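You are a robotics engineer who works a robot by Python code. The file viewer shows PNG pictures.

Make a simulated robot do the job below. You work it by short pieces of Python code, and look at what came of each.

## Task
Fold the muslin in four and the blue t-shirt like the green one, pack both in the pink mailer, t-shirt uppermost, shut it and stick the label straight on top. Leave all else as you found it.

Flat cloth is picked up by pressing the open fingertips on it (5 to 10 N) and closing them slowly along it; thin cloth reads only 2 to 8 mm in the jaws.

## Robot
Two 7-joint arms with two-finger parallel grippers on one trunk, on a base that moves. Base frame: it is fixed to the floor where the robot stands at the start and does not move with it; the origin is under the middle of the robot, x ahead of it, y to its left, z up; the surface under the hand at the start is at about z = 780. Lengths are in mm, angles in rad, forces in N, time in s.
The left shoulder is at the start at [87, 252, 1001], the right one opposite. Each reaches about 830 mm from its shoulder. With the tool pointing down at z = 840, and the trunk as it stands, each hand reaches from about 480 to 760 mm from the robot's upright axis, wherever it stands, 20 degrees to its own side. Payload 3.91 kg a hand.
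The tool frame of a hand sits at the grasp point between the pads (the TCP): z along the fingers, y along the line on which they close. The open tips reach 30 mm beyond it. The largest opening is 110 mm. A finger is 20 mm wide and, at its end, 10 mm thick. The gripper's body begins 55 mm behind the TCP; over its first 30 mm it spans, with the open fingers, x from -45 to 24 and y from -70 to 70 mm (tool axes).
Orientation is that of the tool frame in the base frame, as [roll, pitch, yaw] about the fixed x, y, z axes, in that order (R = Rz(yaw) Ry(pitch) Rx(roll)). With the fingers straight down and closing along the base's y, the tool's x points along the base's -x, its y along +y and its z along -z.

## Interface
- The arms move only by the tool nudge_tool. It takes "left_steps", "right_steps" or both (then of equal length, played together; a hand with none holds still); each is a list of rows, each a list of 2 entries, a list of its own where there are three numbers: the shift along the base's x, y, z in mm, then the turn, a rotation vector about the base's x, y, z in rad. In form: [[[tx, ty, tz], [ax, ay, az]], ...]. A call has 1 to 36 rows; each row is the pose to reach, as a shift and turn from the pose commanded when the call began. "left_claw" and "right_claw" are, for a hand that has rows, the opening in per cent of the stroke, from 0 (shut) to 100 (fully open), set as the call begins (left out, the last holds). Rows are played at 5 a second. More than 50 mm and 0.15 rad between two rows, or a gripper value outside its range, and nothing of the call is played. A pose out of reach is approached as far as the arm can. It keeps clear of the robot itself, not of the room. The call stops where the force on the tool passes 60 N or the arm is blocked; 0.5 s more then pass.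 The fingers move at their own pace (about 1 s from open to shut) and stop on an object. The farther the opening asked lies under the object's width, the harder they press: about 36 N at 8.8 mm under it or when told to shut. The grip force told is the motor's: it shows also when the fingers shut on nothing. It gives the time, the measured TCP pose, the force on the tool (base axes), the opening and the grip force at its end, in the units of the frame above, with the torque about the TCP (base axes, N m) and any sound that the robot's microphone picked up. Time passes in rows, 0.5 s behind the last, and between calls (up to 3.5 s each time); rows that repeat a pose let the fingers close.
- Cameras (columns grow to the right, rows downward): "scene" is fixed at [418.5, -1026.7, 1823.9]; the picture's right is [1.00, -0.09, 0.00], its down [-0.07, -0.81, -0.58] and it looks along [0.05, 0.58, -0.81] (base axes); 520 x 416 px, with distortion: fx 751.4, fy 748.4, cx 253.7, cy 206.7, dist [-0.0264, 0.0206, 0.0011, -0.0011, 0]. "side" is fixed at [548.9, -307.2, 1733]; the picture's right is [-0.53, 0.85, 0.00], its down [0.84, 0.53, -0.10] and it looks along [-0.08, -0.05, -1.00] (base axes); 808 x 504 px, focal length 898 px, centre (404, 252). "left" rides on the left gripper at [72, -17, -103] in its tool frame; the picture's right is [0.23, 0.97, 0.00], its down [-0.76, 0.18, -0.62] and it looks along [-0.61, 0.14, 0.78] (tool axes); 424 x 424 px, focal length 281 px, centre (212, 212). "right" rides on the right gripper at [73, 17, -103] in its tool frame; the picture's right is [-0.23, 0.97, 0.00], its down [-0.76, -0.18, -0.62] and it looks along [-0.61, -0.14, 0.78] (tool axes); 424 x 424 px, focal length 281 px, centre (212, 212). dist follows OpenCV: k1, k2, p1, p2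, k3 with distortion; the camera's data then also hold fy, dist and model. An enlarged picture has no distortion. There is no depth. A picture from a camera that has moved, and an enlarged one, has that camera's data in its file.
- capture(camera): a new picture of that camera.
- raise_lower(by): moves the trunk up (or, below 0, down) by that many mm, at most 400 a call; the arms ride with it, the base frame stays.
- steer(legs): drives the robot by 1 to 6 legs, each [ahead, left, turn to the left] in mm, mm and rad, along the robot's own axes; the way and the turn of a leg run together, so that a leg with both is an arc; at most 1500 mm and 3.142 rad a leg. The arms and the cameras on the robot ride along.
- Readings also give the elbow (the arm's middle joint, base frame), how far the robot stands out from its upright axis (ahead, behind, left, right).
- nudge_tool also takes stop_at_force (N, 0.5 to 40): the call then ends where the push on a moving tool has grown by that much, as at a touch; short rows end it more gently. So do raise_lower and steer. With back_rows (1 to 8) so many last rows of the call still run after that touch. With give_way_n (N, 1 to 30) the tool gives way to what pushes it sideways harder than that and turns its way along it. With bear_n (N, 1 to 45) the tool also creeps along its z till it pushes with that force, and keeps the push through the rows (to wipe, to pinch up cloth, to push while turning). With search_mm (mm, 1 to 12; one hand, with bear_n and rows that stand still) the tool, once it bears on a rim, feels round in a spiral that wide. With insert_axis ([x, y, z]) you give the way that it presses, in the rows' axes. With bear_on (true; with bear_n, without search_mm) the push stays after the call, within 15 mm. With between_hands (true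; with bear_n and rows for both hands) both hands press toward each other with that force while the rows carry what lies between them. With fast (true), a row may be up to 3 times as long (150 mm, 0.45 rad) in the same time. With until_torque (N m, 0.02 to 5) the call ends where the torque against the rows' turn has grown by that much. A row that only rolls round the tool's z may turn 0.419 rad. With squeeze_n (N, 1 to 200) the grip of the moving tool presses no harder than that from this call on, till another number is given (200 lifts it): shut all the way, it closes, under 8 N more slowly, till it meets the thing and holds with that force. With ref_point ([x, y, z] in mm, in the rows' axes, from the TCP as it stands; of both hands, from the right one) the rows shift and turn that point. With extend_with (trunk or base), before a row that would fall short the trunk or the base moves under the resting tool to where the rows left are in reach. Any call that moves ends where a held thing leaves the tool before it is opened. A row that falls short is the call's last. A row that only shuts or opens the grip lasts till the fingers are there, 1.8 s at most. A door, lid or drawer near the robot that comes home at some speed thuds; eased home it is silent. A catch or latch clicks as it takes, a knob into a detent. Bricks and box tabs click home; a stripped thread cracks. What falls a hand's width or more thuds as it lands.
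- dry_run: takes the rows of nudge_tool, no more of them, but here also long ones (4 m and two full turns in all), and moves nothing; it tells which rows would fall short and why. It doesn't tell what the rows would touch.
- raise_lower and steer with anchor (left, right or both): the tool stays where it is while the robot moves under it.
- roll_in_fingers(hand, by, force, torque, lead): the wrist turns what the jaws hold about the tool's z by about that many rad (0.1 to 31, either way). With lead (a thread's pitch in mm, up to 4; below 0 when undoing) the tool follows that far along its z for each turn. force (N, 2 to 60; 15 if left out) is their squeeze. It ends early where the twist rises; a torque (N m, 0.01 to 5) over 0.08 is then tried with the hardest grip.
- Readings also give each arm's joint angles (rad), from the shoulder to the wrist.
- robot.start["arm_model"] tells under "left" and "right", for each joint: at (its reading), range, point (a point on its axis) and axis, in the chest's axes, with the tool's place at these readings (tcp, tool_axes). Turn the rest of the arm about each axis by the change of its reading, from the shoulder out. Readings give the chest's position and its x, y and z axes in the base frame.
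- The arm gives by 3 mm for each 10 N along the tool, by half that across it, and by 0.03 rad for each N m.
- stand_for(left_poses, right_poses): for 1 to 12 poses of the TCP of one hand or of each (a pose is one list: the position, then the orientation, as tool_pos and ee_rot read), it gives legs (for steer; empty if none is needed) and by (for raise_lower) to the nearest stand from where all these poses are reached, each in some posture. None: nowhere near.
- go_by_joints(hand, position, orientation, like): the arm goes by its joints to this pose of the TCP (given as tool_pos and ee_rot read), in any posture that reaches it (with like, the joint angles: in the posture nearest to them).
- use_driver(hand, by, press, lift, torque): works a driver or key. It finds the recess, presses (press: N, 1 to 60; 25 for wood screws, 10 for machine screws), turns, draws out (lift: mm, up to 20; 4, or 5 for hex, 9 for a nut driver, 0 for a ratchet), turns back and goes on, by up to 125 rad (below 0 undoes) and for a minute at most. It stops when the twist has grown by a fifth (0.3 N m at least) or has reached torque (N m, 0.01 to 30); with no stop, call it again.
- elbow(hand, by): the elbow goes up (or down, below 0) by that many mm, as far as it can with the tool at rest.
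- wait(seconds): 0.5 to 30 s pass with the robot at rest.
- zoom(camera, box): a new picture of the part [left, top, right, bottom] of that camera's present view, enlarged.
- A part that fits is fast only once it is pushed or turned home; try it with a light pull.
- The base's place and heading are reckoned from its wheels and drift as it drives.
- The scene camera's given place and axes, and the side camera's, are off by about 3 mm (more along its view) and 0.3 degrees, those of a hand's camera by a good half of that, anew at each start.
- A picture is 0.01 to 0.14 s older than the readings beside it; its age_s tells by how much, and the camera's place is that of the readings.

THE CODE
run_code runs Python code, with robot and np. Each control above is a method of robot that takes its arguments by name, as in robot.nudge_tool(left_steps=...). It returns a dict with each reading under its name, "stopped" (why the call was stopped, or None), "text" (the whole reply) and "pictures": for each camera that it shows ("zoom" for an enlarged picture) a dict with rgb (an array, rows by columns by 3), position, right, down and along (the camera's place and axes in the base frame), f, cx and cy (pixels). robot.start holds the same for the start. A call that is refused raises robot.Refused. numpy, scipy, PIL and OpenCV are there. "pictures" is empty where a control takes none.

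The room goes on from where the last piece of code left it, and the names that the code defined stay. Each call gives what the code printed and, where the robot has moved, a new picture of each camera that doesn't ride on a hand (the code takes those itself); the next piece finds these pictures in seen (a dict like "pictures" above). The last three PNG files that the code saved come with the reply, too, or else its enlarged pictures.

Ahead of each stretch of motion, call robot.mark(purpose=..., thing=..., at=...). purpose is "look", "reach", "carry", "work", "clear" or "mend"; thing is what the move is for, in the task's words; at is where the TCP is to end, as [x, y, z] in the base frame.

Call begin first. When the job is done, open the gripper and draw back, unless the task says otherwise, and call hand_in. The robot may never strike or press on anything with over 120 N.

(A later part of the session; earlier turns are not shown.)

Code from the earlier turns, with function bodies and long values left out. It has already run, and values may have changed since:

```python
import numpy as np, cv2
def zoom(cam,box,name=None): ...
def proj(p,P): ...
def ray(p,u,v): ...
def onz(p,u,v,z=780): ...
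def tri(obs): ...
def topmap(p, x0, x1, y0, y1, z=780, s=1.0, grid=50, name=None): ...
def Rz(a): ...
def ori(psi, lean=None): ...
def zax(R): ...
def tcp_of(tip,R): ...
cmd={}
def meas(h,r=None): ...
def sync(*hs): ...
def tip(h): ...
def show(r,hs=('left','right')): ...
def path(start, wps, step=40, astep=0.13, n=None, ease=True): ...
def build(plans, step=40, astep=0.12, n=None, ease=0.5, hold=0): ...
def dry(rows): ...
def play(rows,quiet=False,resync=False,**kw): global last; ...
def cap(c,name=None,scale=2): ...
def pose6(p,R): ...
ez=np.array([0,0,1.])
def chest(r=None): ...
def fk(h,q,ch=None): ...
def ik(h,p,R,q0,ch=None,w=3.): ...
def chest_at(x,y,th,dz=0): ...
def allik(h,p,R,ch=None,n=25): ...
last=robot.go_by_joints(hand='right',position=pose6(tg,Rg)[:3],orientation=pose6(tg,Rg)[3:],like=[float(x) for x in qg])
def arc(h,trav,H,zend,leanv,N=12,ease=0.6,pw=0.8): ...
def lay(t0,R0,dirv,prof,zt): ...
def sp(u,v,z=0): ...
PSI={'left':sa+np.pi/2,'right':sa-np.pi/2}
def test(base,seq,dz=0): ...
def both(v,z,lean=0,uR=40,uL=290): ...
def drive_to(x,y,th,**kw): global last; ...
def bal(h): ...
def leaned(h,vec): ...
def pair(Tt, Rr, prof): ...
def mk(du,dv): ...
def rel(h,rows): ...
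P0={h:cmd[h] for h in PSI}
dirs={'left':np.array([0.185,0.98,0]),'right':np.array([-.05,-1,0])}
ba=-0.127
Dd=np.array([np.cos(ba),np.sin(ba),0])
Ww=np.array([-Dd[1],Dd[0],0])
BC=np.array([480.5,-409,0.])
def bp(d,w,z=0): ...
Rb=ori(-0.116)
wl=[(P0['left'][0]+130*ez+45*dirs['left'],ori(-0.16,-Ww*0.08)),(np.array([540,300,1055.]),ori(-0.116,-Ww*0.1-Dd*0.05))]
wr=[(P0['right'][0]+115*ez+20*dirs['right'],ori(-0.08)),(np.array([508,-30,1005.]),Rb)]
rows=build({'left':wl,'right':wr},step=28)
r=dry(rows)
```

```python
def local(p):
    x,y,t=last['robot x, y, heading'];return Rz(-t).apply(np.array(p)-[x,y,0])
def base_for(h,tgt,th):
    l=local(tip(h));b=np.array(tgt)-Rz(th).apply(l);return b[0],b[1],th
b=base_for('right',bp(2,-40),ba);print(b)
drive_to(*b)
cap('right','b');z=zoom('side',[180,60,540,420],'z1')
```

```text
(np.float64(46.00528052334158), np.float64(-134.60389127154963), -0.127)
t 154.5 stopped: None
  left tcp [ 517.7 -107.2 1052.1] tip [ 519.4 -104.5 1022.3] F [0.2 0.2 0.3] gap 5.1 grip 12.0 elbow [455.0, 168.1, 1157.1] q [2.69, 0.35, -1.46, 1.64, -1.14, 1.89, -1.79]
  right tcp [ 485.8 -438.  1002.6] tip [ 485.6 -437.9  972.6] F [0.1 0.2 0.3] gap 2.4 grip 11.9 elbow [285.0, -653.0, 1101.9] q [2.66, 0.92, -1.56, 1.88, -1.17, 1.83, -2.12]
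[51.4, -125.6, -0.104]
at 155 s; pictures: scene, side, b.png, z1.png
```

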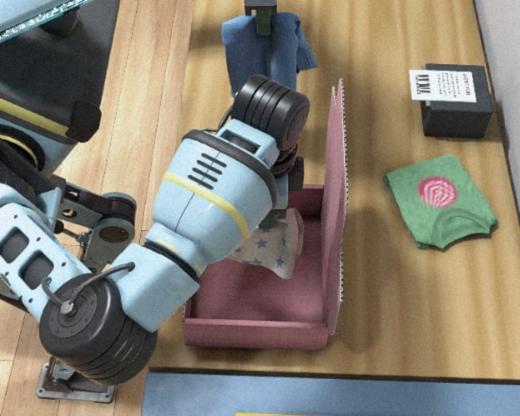

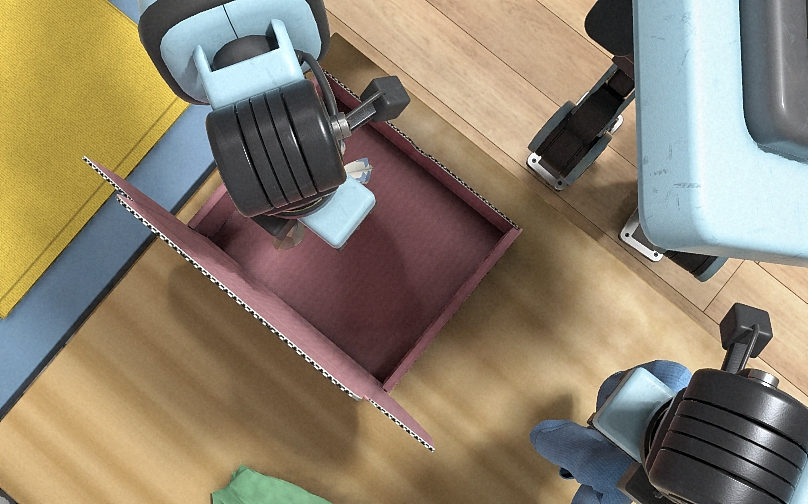

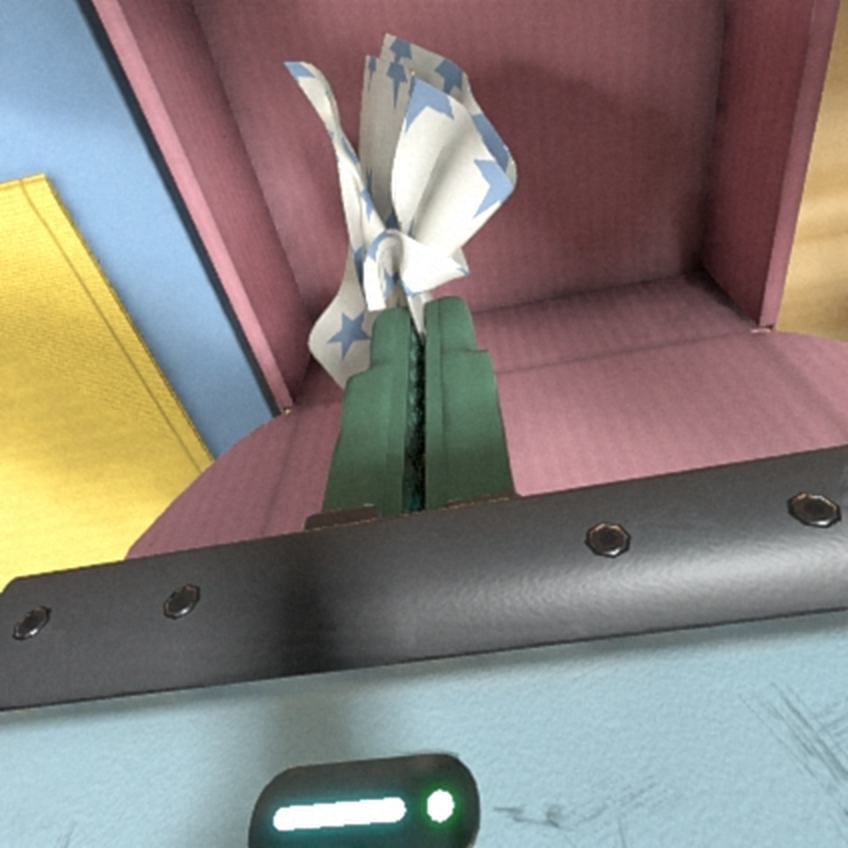

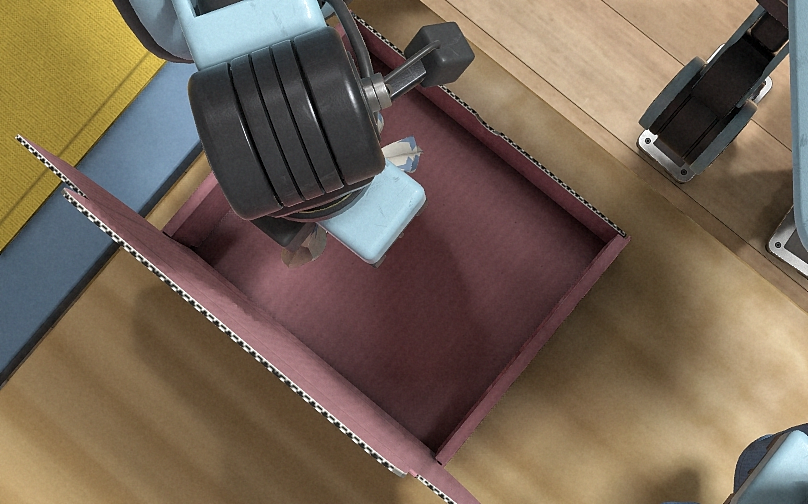

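```python
Rp=cap('right')
def dw(p): q=np.array(p)-BC;return np.array([q@Dd,q@Ww,q[2]])
print('rear top outer corners',dw(onz(Rp,775/2,328/2,851)),dw(onz(Rp,277/2,411/2,851)))
print('wall outer edges',dw(onz(Rp,840/2,0,851)),dw(onz(Rp,92/2,0,851)),'floor corner',dw(onz(Rp,701/2,267/2,786)))
print('ref',dw([600.9,-293.1,845.5]),dw([567.4,-551.5,845.4]),dw([360.4,-524.8,849.7]),dw([393.5,-266.9,846.5]))
print(dw(tip('right')))
z=zoom('scene',[205,0,335,115],'z1');z=zoom('side',[510,330,730,504],'z2')
```

```text
rear top outer corners [109.9 136.  851. ] [ 106.3 -131.9  851. ]
wall outer edges [-26.8 136.7 851. ] [ -83.6 -129.4  851. ] floor corner [101.4 123.3 786. ]
ref [104.8 130.2 845.5] [ 104.2 -130.3  845.4] [-104.5 -130.1  849.7] [-104.3  129.9  846.5]
[  8.7 -28.  972.6]
at 159 s; pictures: z1.png, z2.png
```

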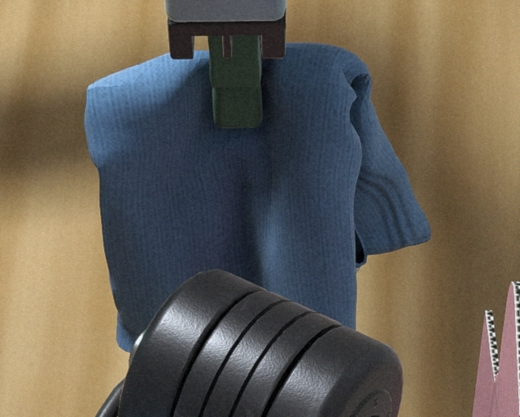

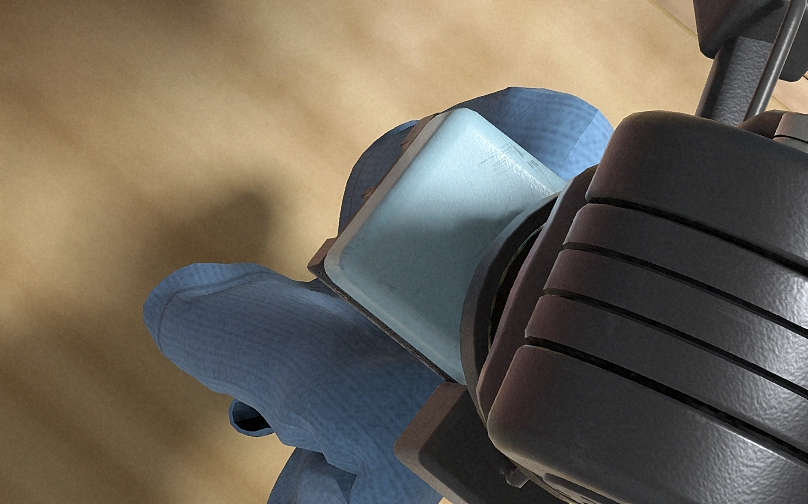

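```python
Rm0=ori(ba+0.03)
t0=bp(7,0,0)
prof=[(-33,176,.02),(-42,156,.06),(-53,132,.12),(-60,110,.2),(-58,94,.29),(-48,78,.36),(-34,60,.42),(-20,43,.47),(-8,29,.5),(0,20,.52),(3,16,.53)]
rows={'right':lay(t0,Rm0,Ww,prof,787)}
r=dry(rows)
if 'every row' in r['text']:
    robot.mark(purpose='carry',thing='muslin',at=[float(x) for x in rows['right'][-1][0]])
    play(rows)
    cap('right','b');z=zoom('scene',[180,170,350,340],'z1')
```

```text
every row is in reach
t 165.3 stopped: None
  right tcp [ 490.  -392.1  829.2] tip [ 488.1 -407.1  803.3] F [-0.1  0.6  0.1] gap 2.4 grip 11.4 elbow [380.0, -565.9, 1084.0] q [2.52, 0.54, -1.97, 1.98, -1.5, 1.77, -1.79]
   right joints allow a turn about the tool's z of: [4.887, -1.222]
at 166 s; pictures: scene, side, b.png, z1.png
```

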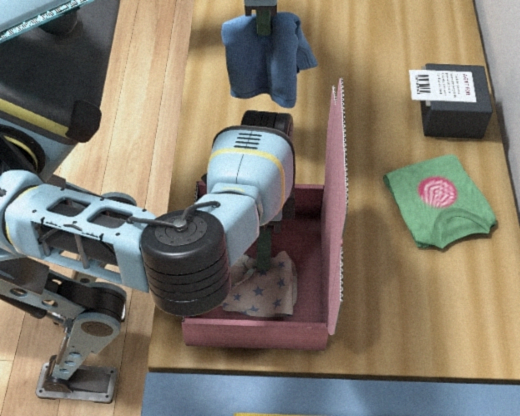

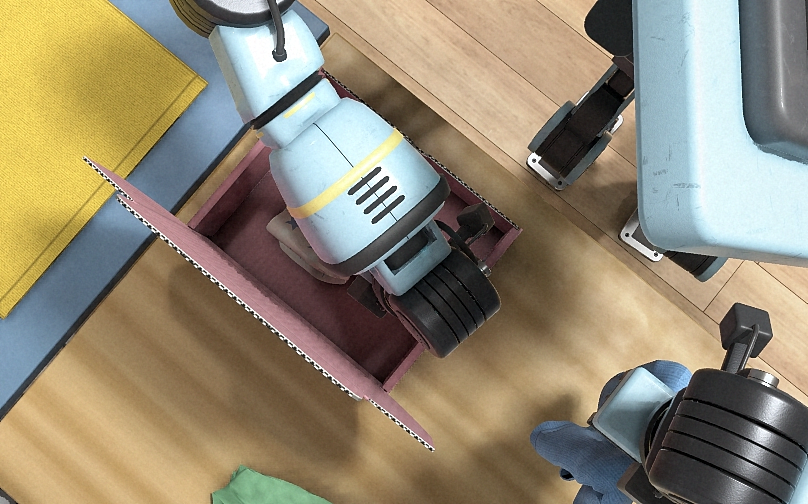

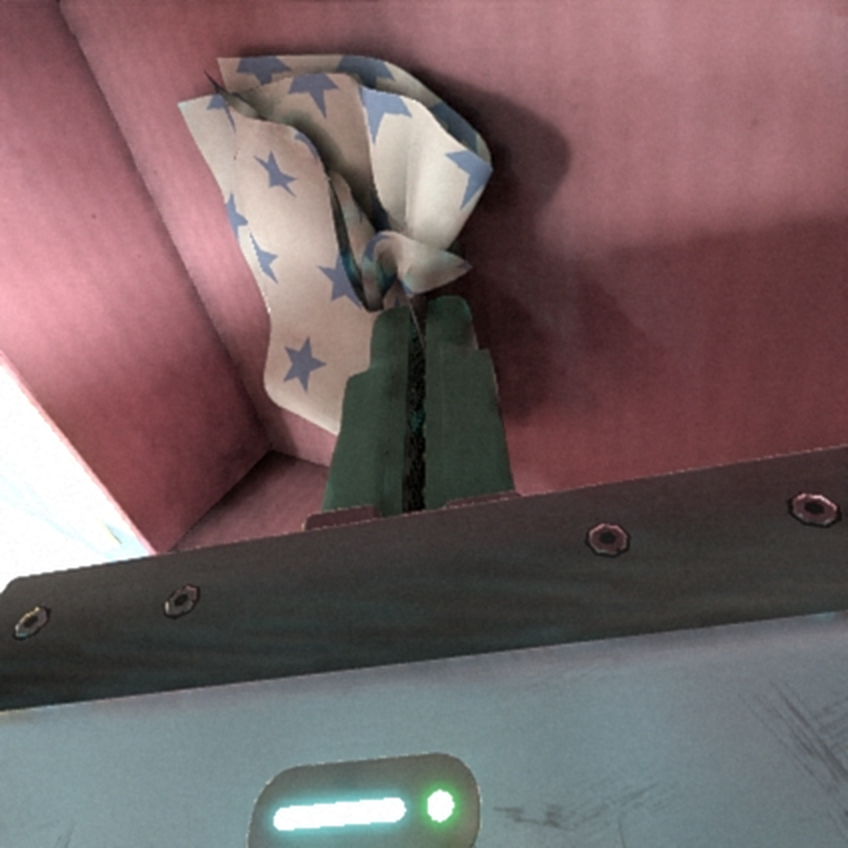

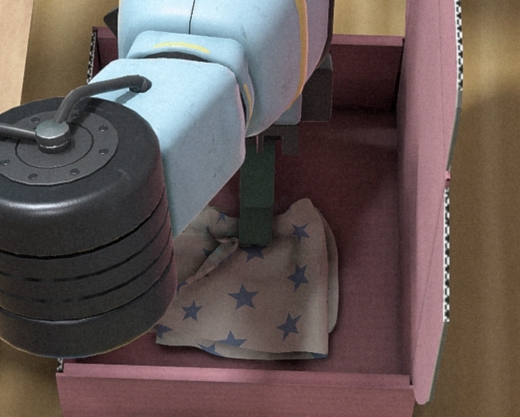

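```python
prof=[(4,17,.53),(13,18,.48),(25,21,.4),(36,28,.3),(41,46,.22),(36,74,.15),(20,104,.08),(2,128,.03),(-8,138,0)]
rows={'right':lay(t0,Rm0,Ww,prof,787)}
robot.mark(purpose='clear',thing='muslin',at=[float(x) for x in rows['right'][-1][0]])
play(rows,right_claw=20,squeeze_n=12)
Rp=cap('right','b');z=zoom('scene',[180,170,350,340],'z1');topmap(Rp,360,610,-550,-270,z=798,s=2.6,grid=20,name='c');
```

```text
t 168.1 stopped: None
  right tcp [ 486.3 -417.1  955.1] tip [ 486.4 -417.2  925.1] F [0.1 0.1 0.2] gap 22.4 grip 0.1 elbow [291.0, -651.2, 1098.9] q [2.65, 0.9, -1.68, 1.97, -1.22, 1.69, -2.08]
   right joints allow a turn about the tool's z of: [5.061, -0.873]
at 169 s; pictures: scene, side, b.png, z1.png, c.png
```

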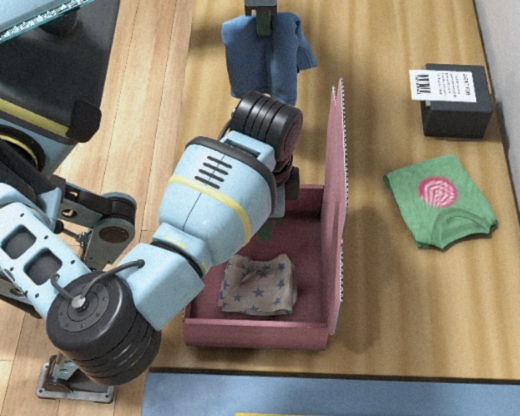

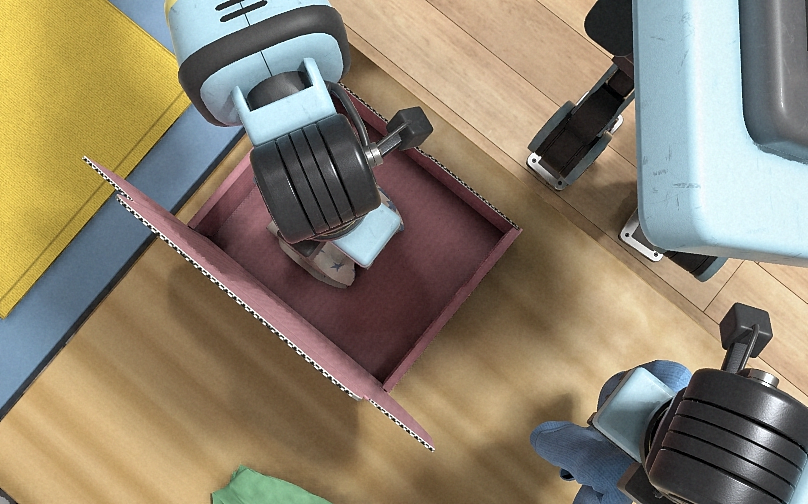

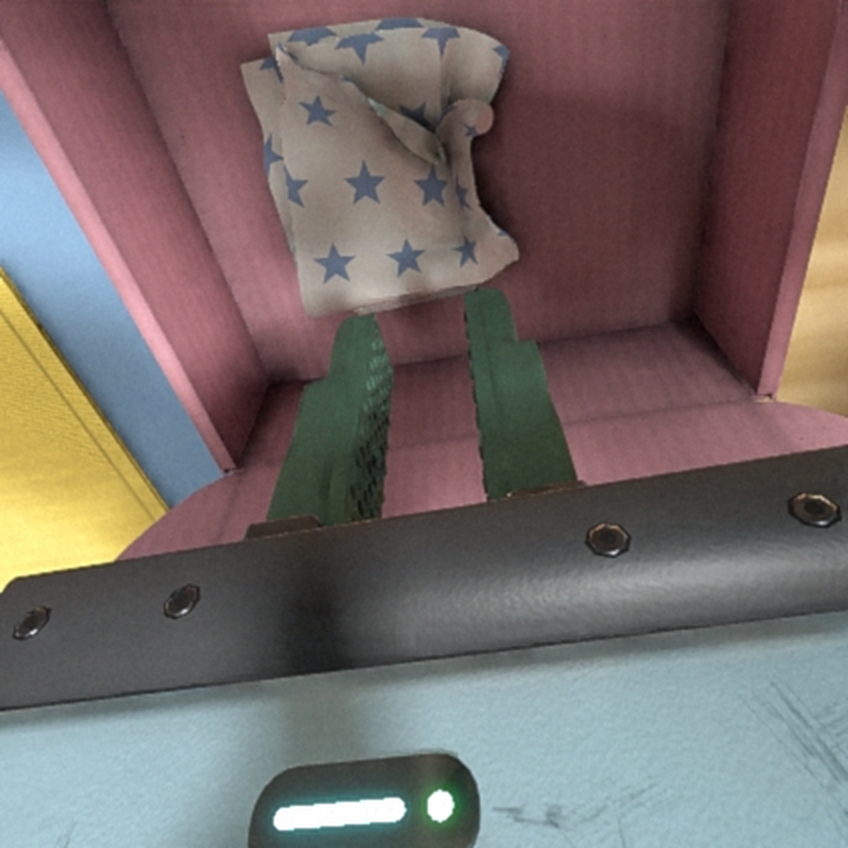

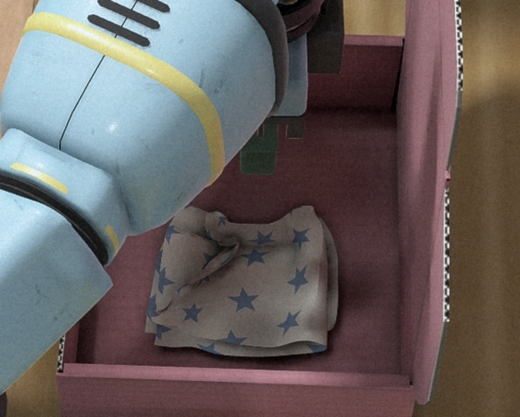

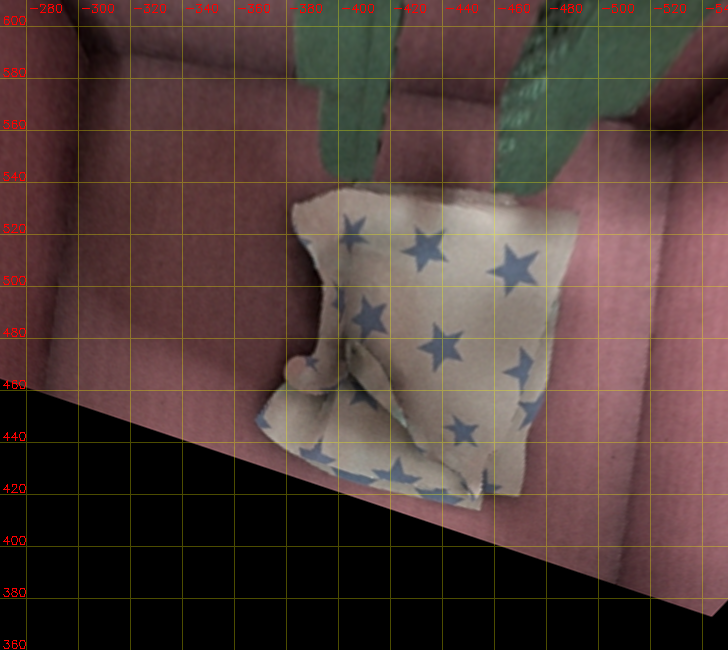

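```python
a=zoom('right',[105,0,275,170],'z1');b=zoom('scene',[212,245,305,325],'z2')
```

```text
at 169 s; pictures: z1.png, z2.png
```

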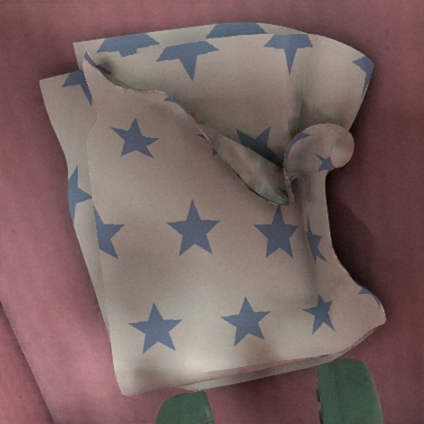

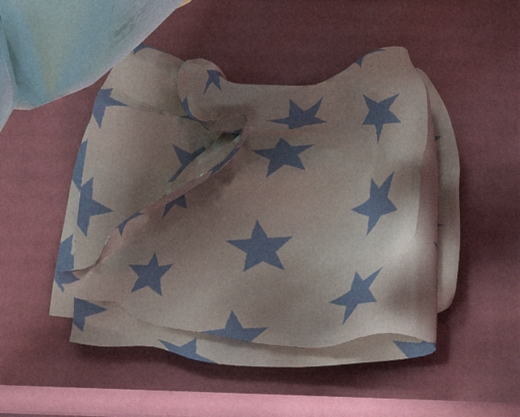

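```python
Rs_=ori(-0.13,-Ww*0.035)
g=tcp_of([486,-431,789],Rs_)
robot.mark(purpose='mend',thing='muslin',at=[float(x) for x in g])
play(build({'right':[(g+7*ez,Rs_)]},step=28),right_claw=12,quiet=True)
play({'right':[cmd['right']]*4},bear_n=5,resync=True);bal('right')
cap('right','a')
play({'right':[(cmd['right'][0]+a*Ww,cmd['right'][1]) for a in (18,26,26,26)]},bear_n=5,right_claw=60,resync=True);bal('right')
cap('right','b');b=zoom('scene',[202,225,315,325],'z2')
```

```text
t 171.4 stopped: None
  right tcp [ 485.8 -432.   819.2] tip [ 485.9 -430.9  789.2] F [0.  0.1 0.1] gap 13.3 grip 0.1 elbow [282.9, -671.1, 1039.1] q [2.42, 0.99, -1.81, 2.07, -1.47, 1.44, -2.06]
   right joints allow a turn about the tool's z of: [5.061, -0.873]
right centre of press [-100.1  -31.1    0. ] along closing -43.8 of 11.65
t 173.0 stopped: None
  right tcp [ 488.8 -406.1  818.4] tip [ 488.9 -405.2  788.4] F [-0.1 -1.6  4.8] gap 66.1 grip 1.1 elbow [304.1, -656.8, 1039.9] q [2.4, 0.92, -1.8, 2.07, -1.48, 1.43, -1.99]
   right joints allow a turn about the tool's z of: [5.061, -0.873]
right centre of press [ -7.8 -43.    0. ] along closing -43.6 of 38.05
at 174 s; pictures: scene, side, a.png, b.png, z2.png
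```

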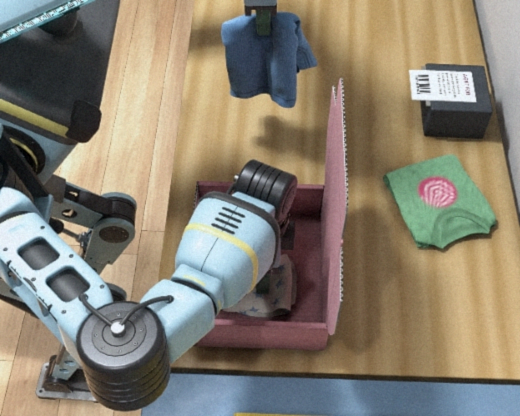

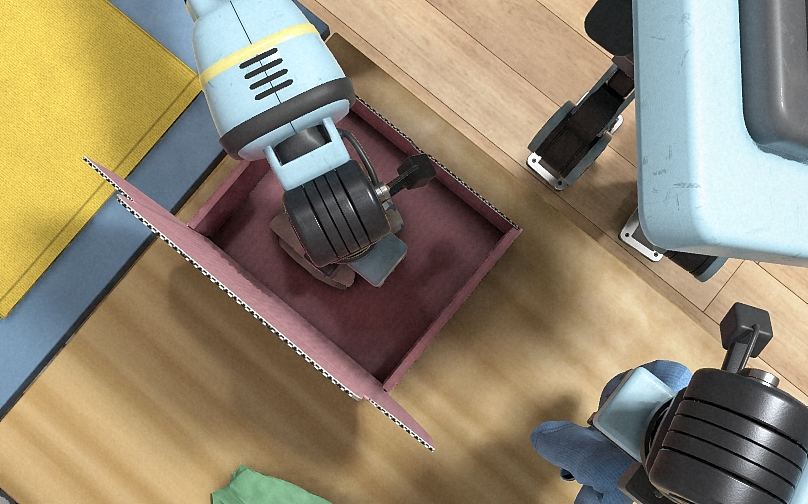

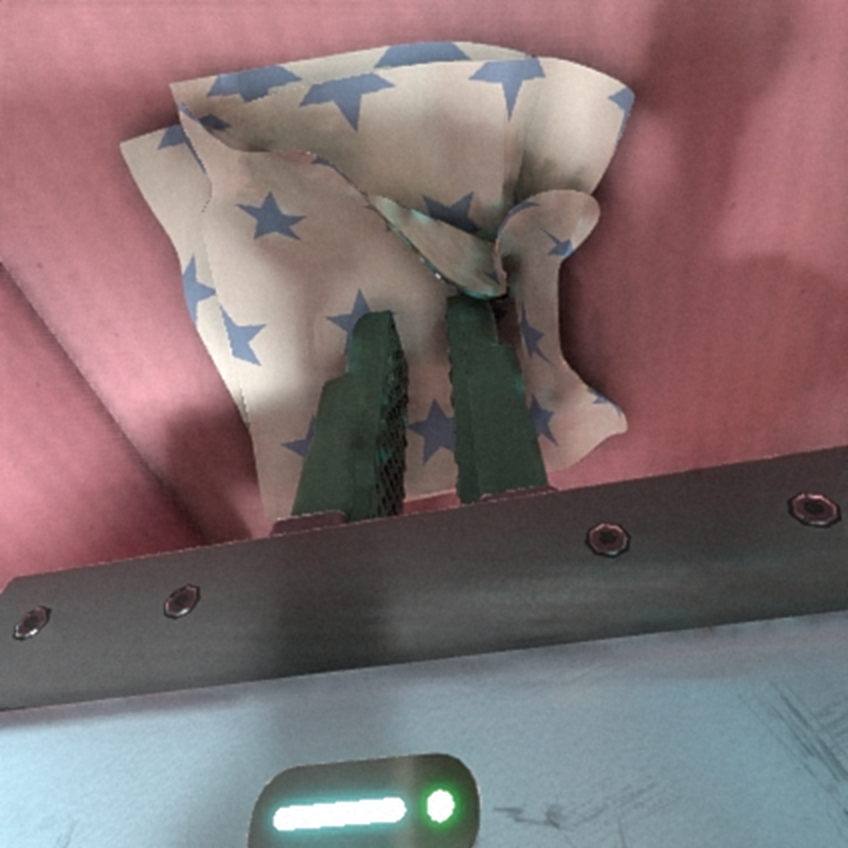

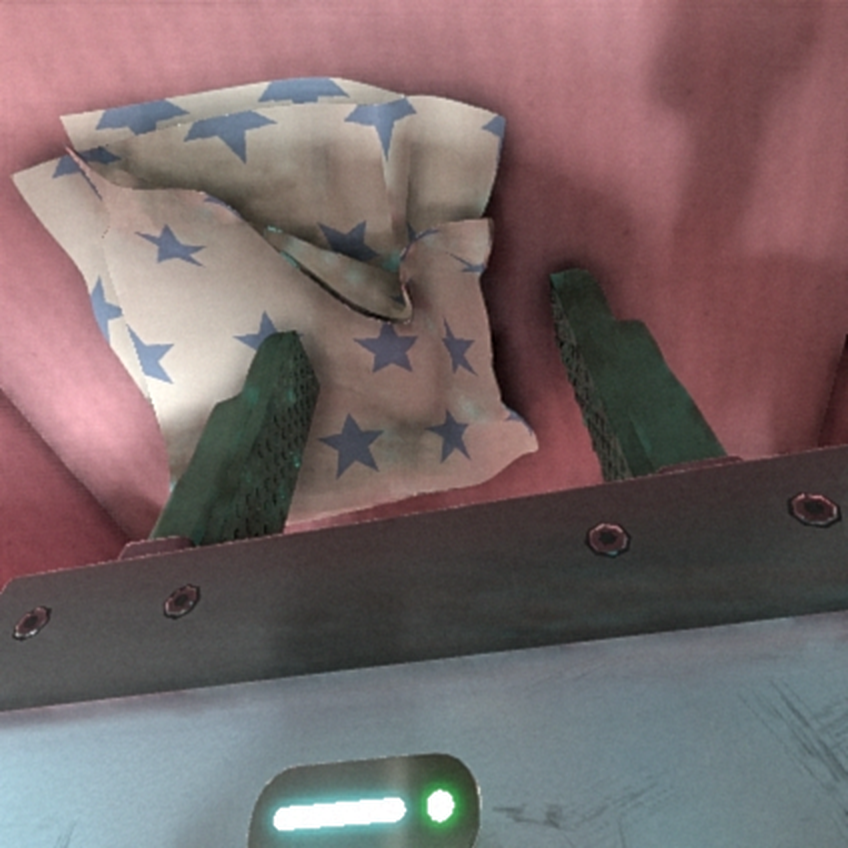

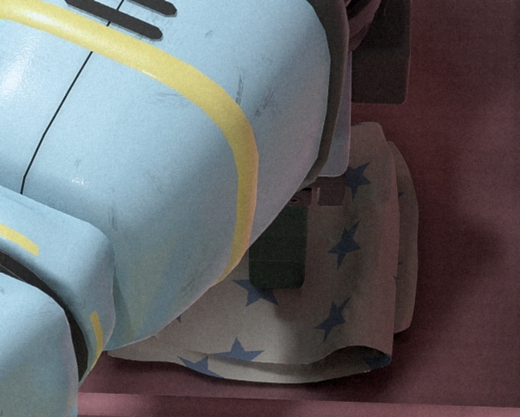

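```python
Rp=cap('right');topmap(Rp,400,550,-490,-350,z=797,s=5,grid=10,name='c');a=zoom('right',[110,60,270,200],'z1');print(Rp['position'])
```

```text
[ 419.5 -381.3  922.8]
at 178 s; pictures: c.png, z1.png
```

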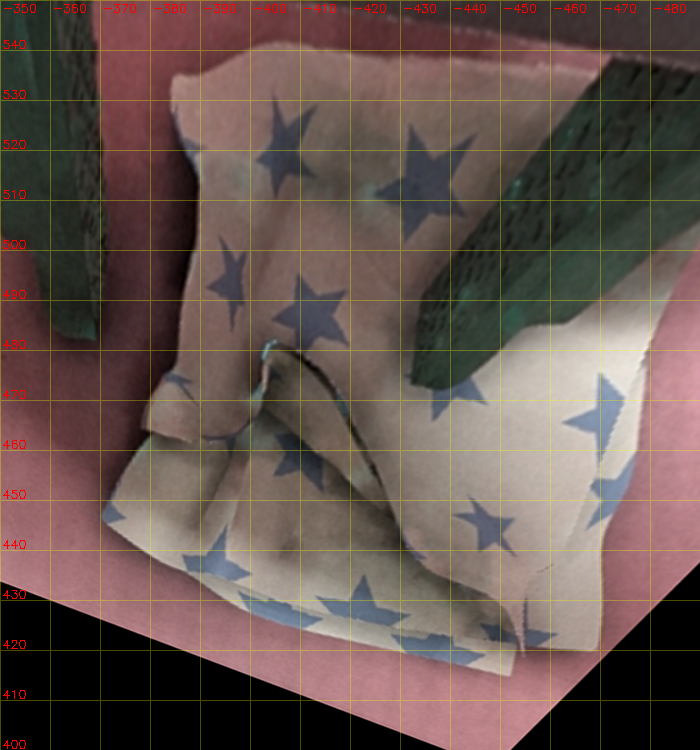

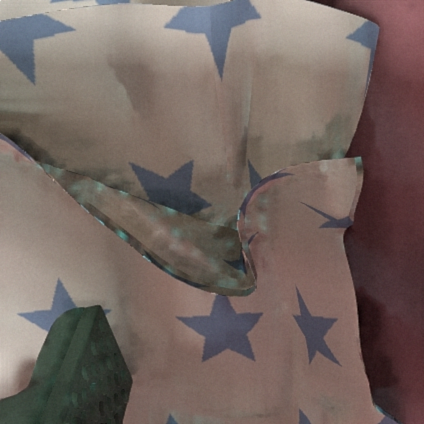

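```python
p,R=cmd['right']
rows=build({'right':[(p+90*ez,R),(p+170*ez-25*Dd-25*Ww,ori(-0.7)),(p+235*ez-20*Dd-45*Ww,ori(-1.3,-Ww*0.15))]},step=35,astep=0.14)
r=dry(rows)
robot.mark(purpose='clear',thing='muslin',at=[float(x) for x in rows['right'][-1][0]])
play(rows,right_claw=60)
a=zoom('scene',[205,0,335,115],'z1');b=zoom('side',[510,330,730,504],'z2');cap('left','c');
```

```text
every row is in reach
t 185.1 stopped: None
  right tcp [ 463.4 -448.1 1051.9] tip [ 464.2 -443.7 1022.2] F [0.1 0.1 0.3] gap 65.9 grip 0.0 elbow [255.1, -668.0, 1111.0] q [2.74, 1.0, -1.52, 1.86, -1.03, 1.83, -0.96]
   right joints allow a turn about the tool's z of: [4.014, -2.094]
at 186 s; pictures: scene, side, z1.png, z2.png, c.png
```

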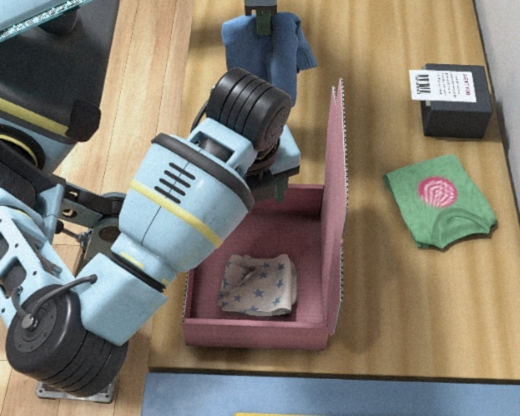

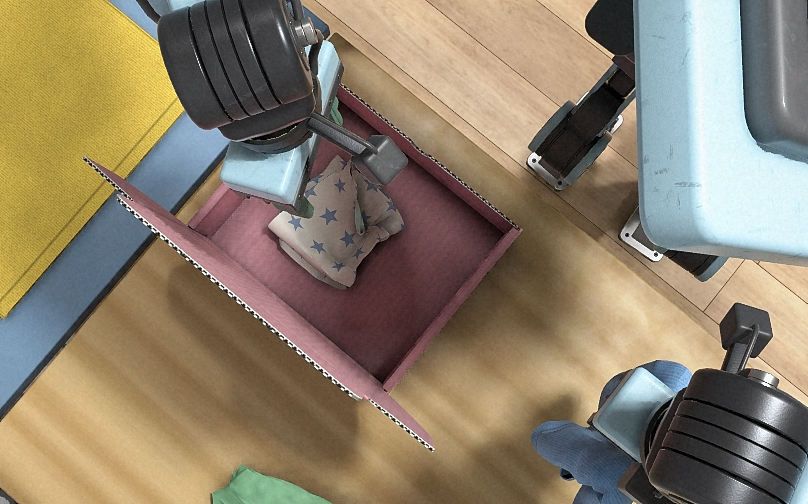

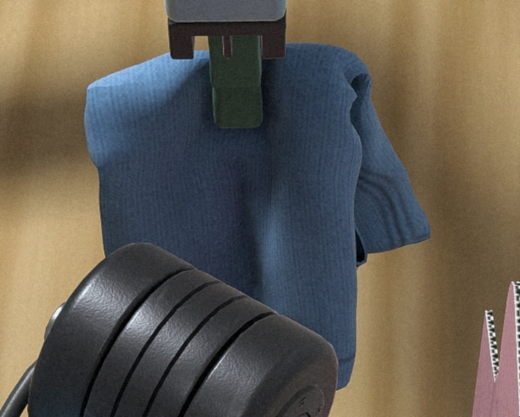

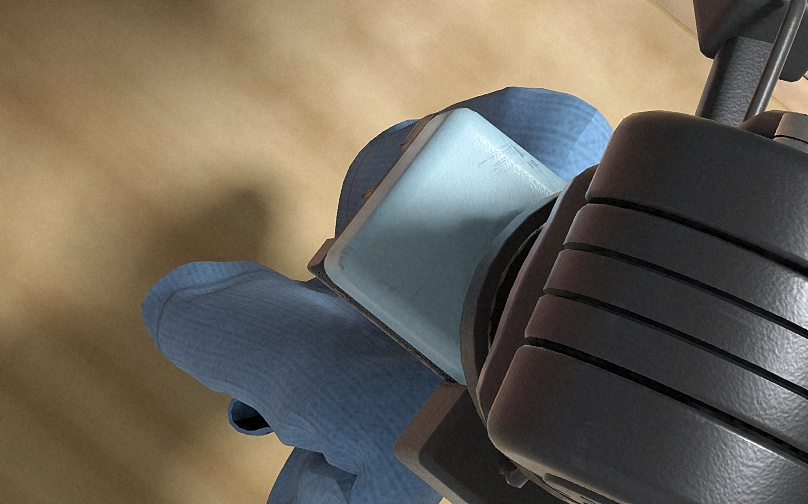

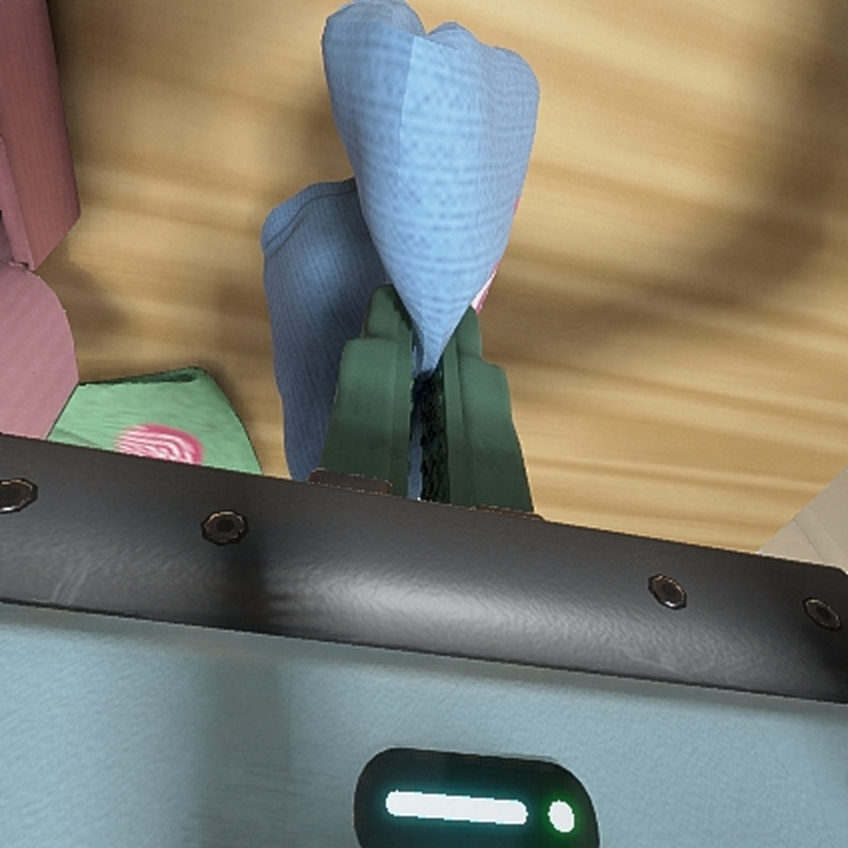

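```python
Lp=cap('left')
X,e=tri([(a,345,385),(b,150,300),(Lp,132,118)]);print('hem far',X,e,dw(X)-dw(tip('left')))
X,e=tri([(a,362,262),(b,250,430)]);print('sleeve tip',X,e,dw(X)-dw(tip('left')))
print('collar far corner at z 880',dw(onz(a,428,240,880))-dw(tip('left')),'at 900',dw(onz(a,428,240,900))-dw(tip('left')))
print('hem near', dw(onz(seen['scene'],232,95,890))-dw(tip('left')),dw(onz(b,338,200,890))-dw(tip('left')))
print(dw(tip('left')),local(tip('left')),local(tip('right')))
```

```text
hem far [ 558.7 -162.8  895. ] [7.028890243139874, 1.5286317334531465, 5.75129707605776] [  46.5  -52.8 -127.2]
sleeve tip [ 574.6 -125.2  939.9] [1.1931647914312815, 1.1931647914311803] [ 57.5 -13.5 -82.3]
collar far corner at z 880 [  94.4   65.  -142.2] at 900 [  92.7   44.  -122.2]
hem near [ -52.8  -22.  -132.2] [ -18.1  -25.  -132.2]
[  -0.1  306.9 1022.2] [ 463.2   69.6 1022.2] [ 443.6 -273.5 1022.2]
at 187 s; pictures: none, as the robot has not moved
```

```python
b_=base_for('left',bp(-16,22),ba);print(b_)
robot.mark(purpose='carry',thing='blue t-shirt',at=[float(x) for x in bp(-16,22,1052)])
drive_to(*b_)
Lp=cap('left','c');a=zoom('scene',[170,60,380,350],'z1');b=zoom('side',[180,60,540,420],'z2');print(dw(tip('left')))
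```

```text
(np.float64(-0.8261151022917943), np.float64(-395.5657977335636), -0.127)
t 189.8 stopped: None
  left tcp [ 465.3 -381.2 1052.2] tip [ 467.  -378.6 1022.4] F [0.4 0.2 0.3] gap 5.1 grip 11.5 elbow [408.1, -105.2, 1157.0] q [2.68, 0.35, -1.46, 1.64, -1.14, 1.88, -1.79]
  right tcp [ 404.3 -720.7 1051.6] tip [ 405.1 -716.3 1021.9] F [0.  0.2 0.3] gap 65.9 grip 0.1 elbow [190.9, -936.9, 1111.1] q [2.74, 1.0, -1.52, 1.86, -1.03, 1.83, -0.97]
[-0.9, -390.6, -0.125]
[ -17.2   28.5 1022.4]
at 191 s; pictures: scene, side, c.png, z1.png, z2.png
```

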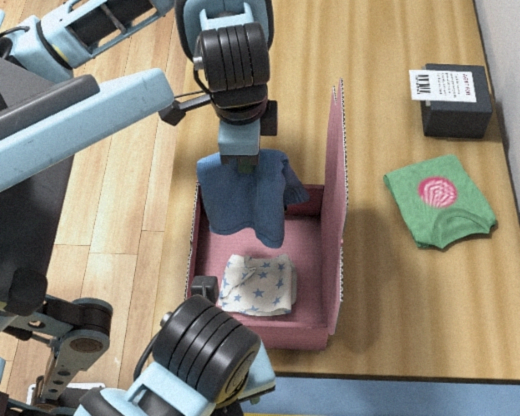

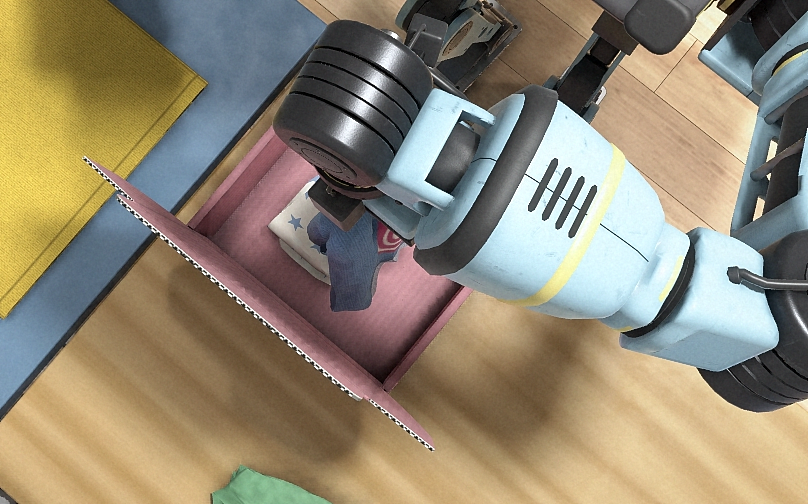

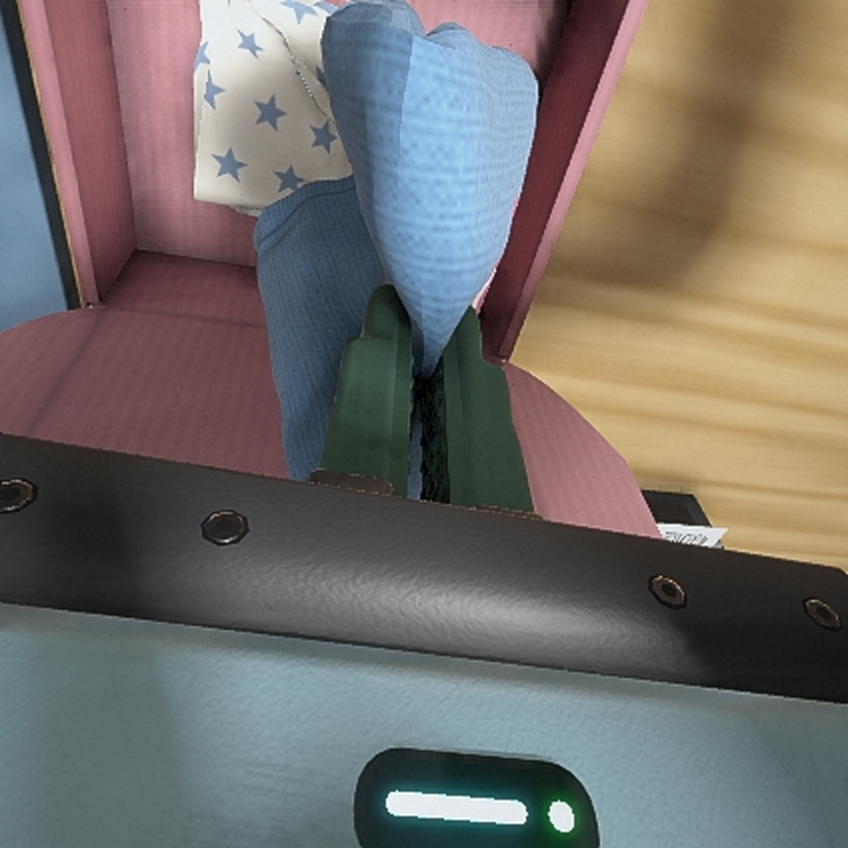

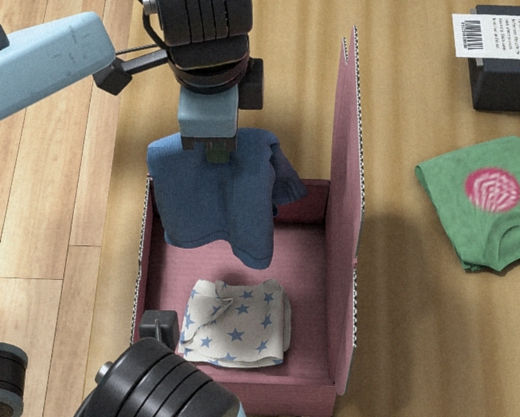

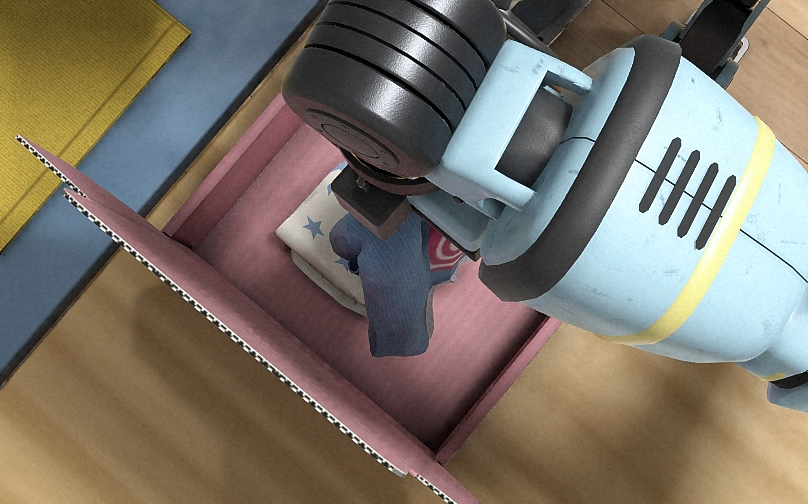

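```python
print('rear top outer corners',dw(onz(Lp,80/2,307/2,843)),dw(onz(Lp,507/2,361/2,843)))
print('wall outer edges',dw(onz(Lp,18/2,0,843)),dw(onz(Lp,648/2,0,843)),'floor corner',dw(onz(Lp,136/2,250/2,778)))
X,e=tri([(a,305,198),(b,400,354)]);print('collar far',dw(X),e)
Rl0=ori(ba)
t0=bp(-12,0,0)
prof=[(32,228,-.1),(38,204,-.08),(47,181,-.06),(62,162,-.08),(76,148,-.15),(80,138,-.24),(68,127,-.31),(48,113,-.36),(24,96,-.39),(0,78,-.41),(-22,61,-.42),(-42,46,-.43),(-56,36,-.43),(-62,31,-.43)]
rows={'left':lay(t0,Rl0,Ww,prof,779)}
ret=[(-62,33,-.43),(-66,44,-.40),(-72,62,-.35),(-72,86,-.26)]
r=dry({'left':rows['left']+lay(t0,Rl0,Ww,ret,779)})
```

```text
rear top outer corners [ 109.8 -135.5  843. ] [106.2 130.  843. ]
wall outer edges [ -38.2 -135.5  843. ] [-95.9 130.2 843. ] floor corner [ 102.2 -121.9  778. ]
collar far [ 67.5  59.3 904.9] [5.425665850246247, 5.42566585024616]
every row is in reach
at 192 s; pictures: scene, side
```

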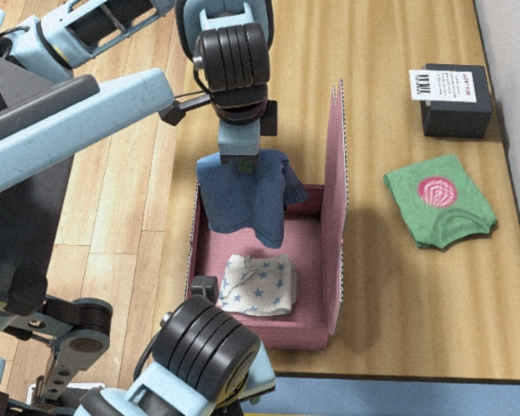

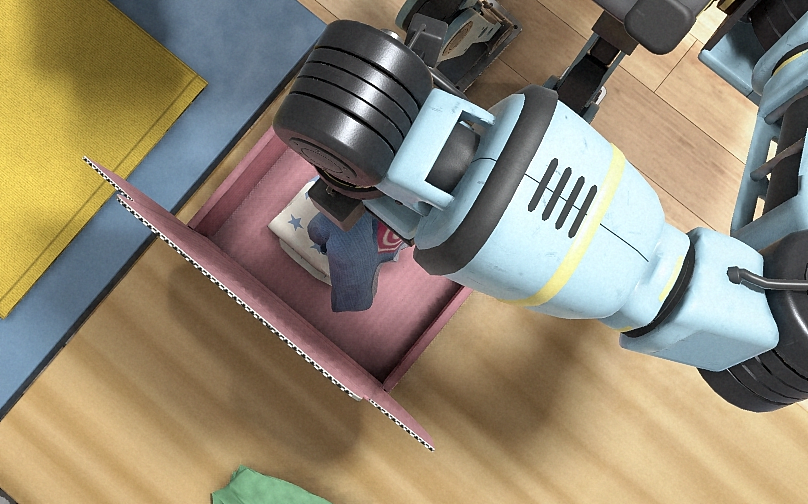

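```python
t0=bp(-10,-2,0)
rows={'left':lay(t0,Rl0,Ww,prof,779)}
robot.mark(purpose='carry',thing='blue t-shirt',at=[float(x) for x in rows['left'][-1][0]])
play({'left':rows['left'][:6]})
Lp=cap('left','c');a=zoom('scene',[180,130,350,340],'z1')
```

```text
t 193.9 stopped: None
  left tcp [ 480.  -337.6  946.3] tip [ 480.9 -330.4  917.2] F [0.4 0.4 0.4] gap 5.1 grip 11.6 elbow [420.9, -79.1, 1116.0] q [2.57, 0.44, -1.64, 1.8, -1.26, 1.82, -1.78]
   left joints allow a turn about the tool's z of: [1.222, -4.887]
at 194 s; pictures: scene, side, c.png, z1.png
```

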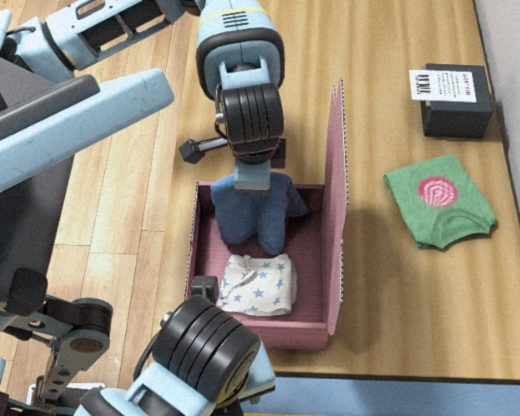

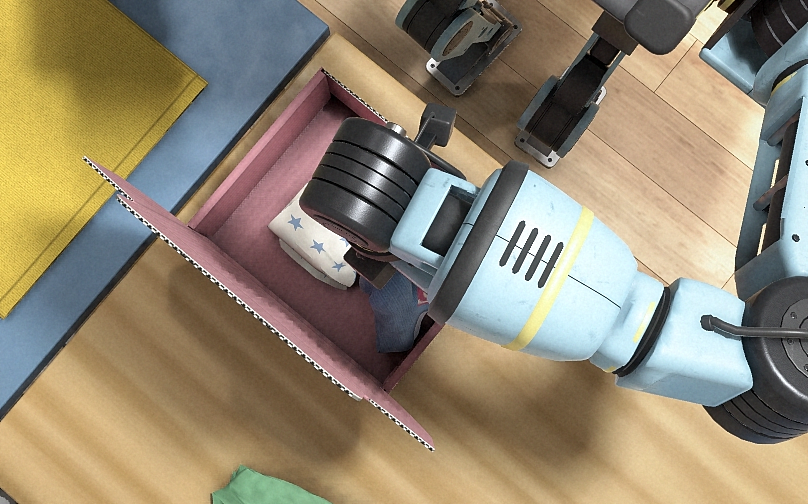

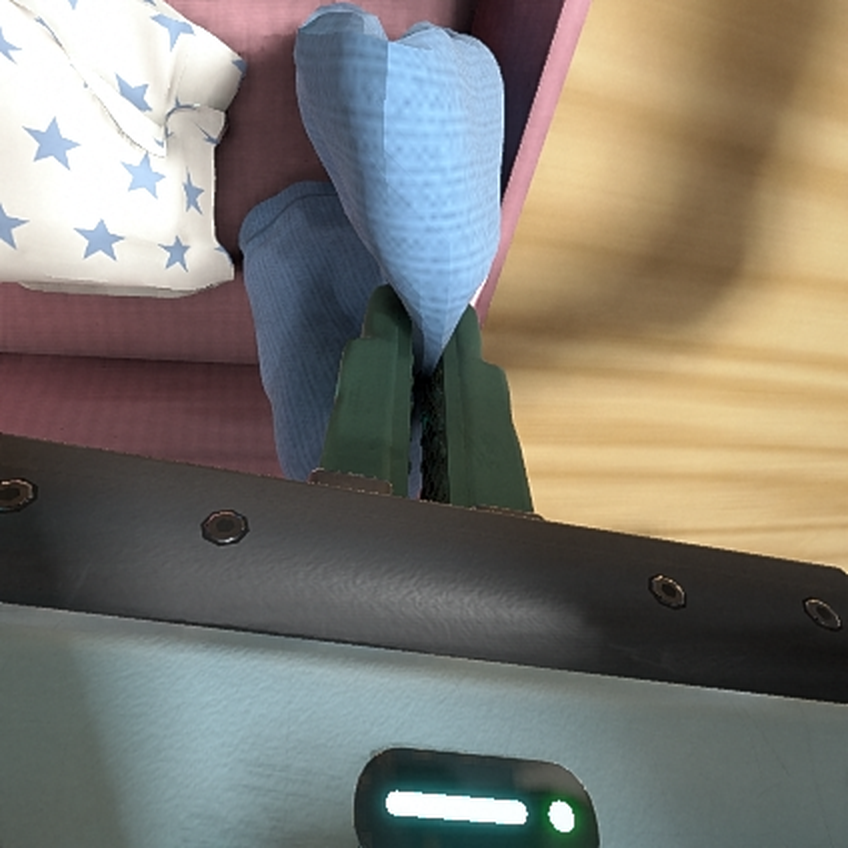

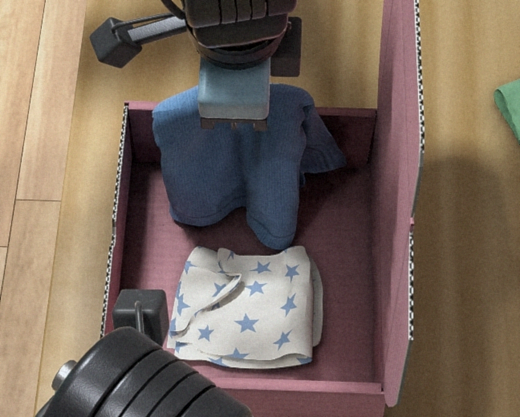

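```python
prof2=[(94,133,-.27),(100,124,-.3),(92,117,-.34),(70,109,-.38),(44,98,-.40),(18,83,-.41),(-8,66,-.42),(-31,51,-.43),(-50,39,-.43),(-60,32,-.43)]
rows={'left':lay(t0,Rl0,Ww,prof2,779)}
play(rows)
Lp=cap('left','c');a=zoom('scene',[180,160,350,350],'z1')
```

```text
t 197.7 stopped: None
  left tcp [ 461.1 -481.9  838.3] tip [ 462.7 -469.6  811. ] F [0.3 0.8 0.5] gap 5.1 grip 11.7 elbow [426.1, -258.2, 1070.9] q [2.43, -0.1, -1.82, 1.41, -1.34, 1.77, -1.68]
   left joints allow a turn about the tool's z of: [1.222, -2.094]
at 198 s; pictures: scene, side, c.png, z1.png
```

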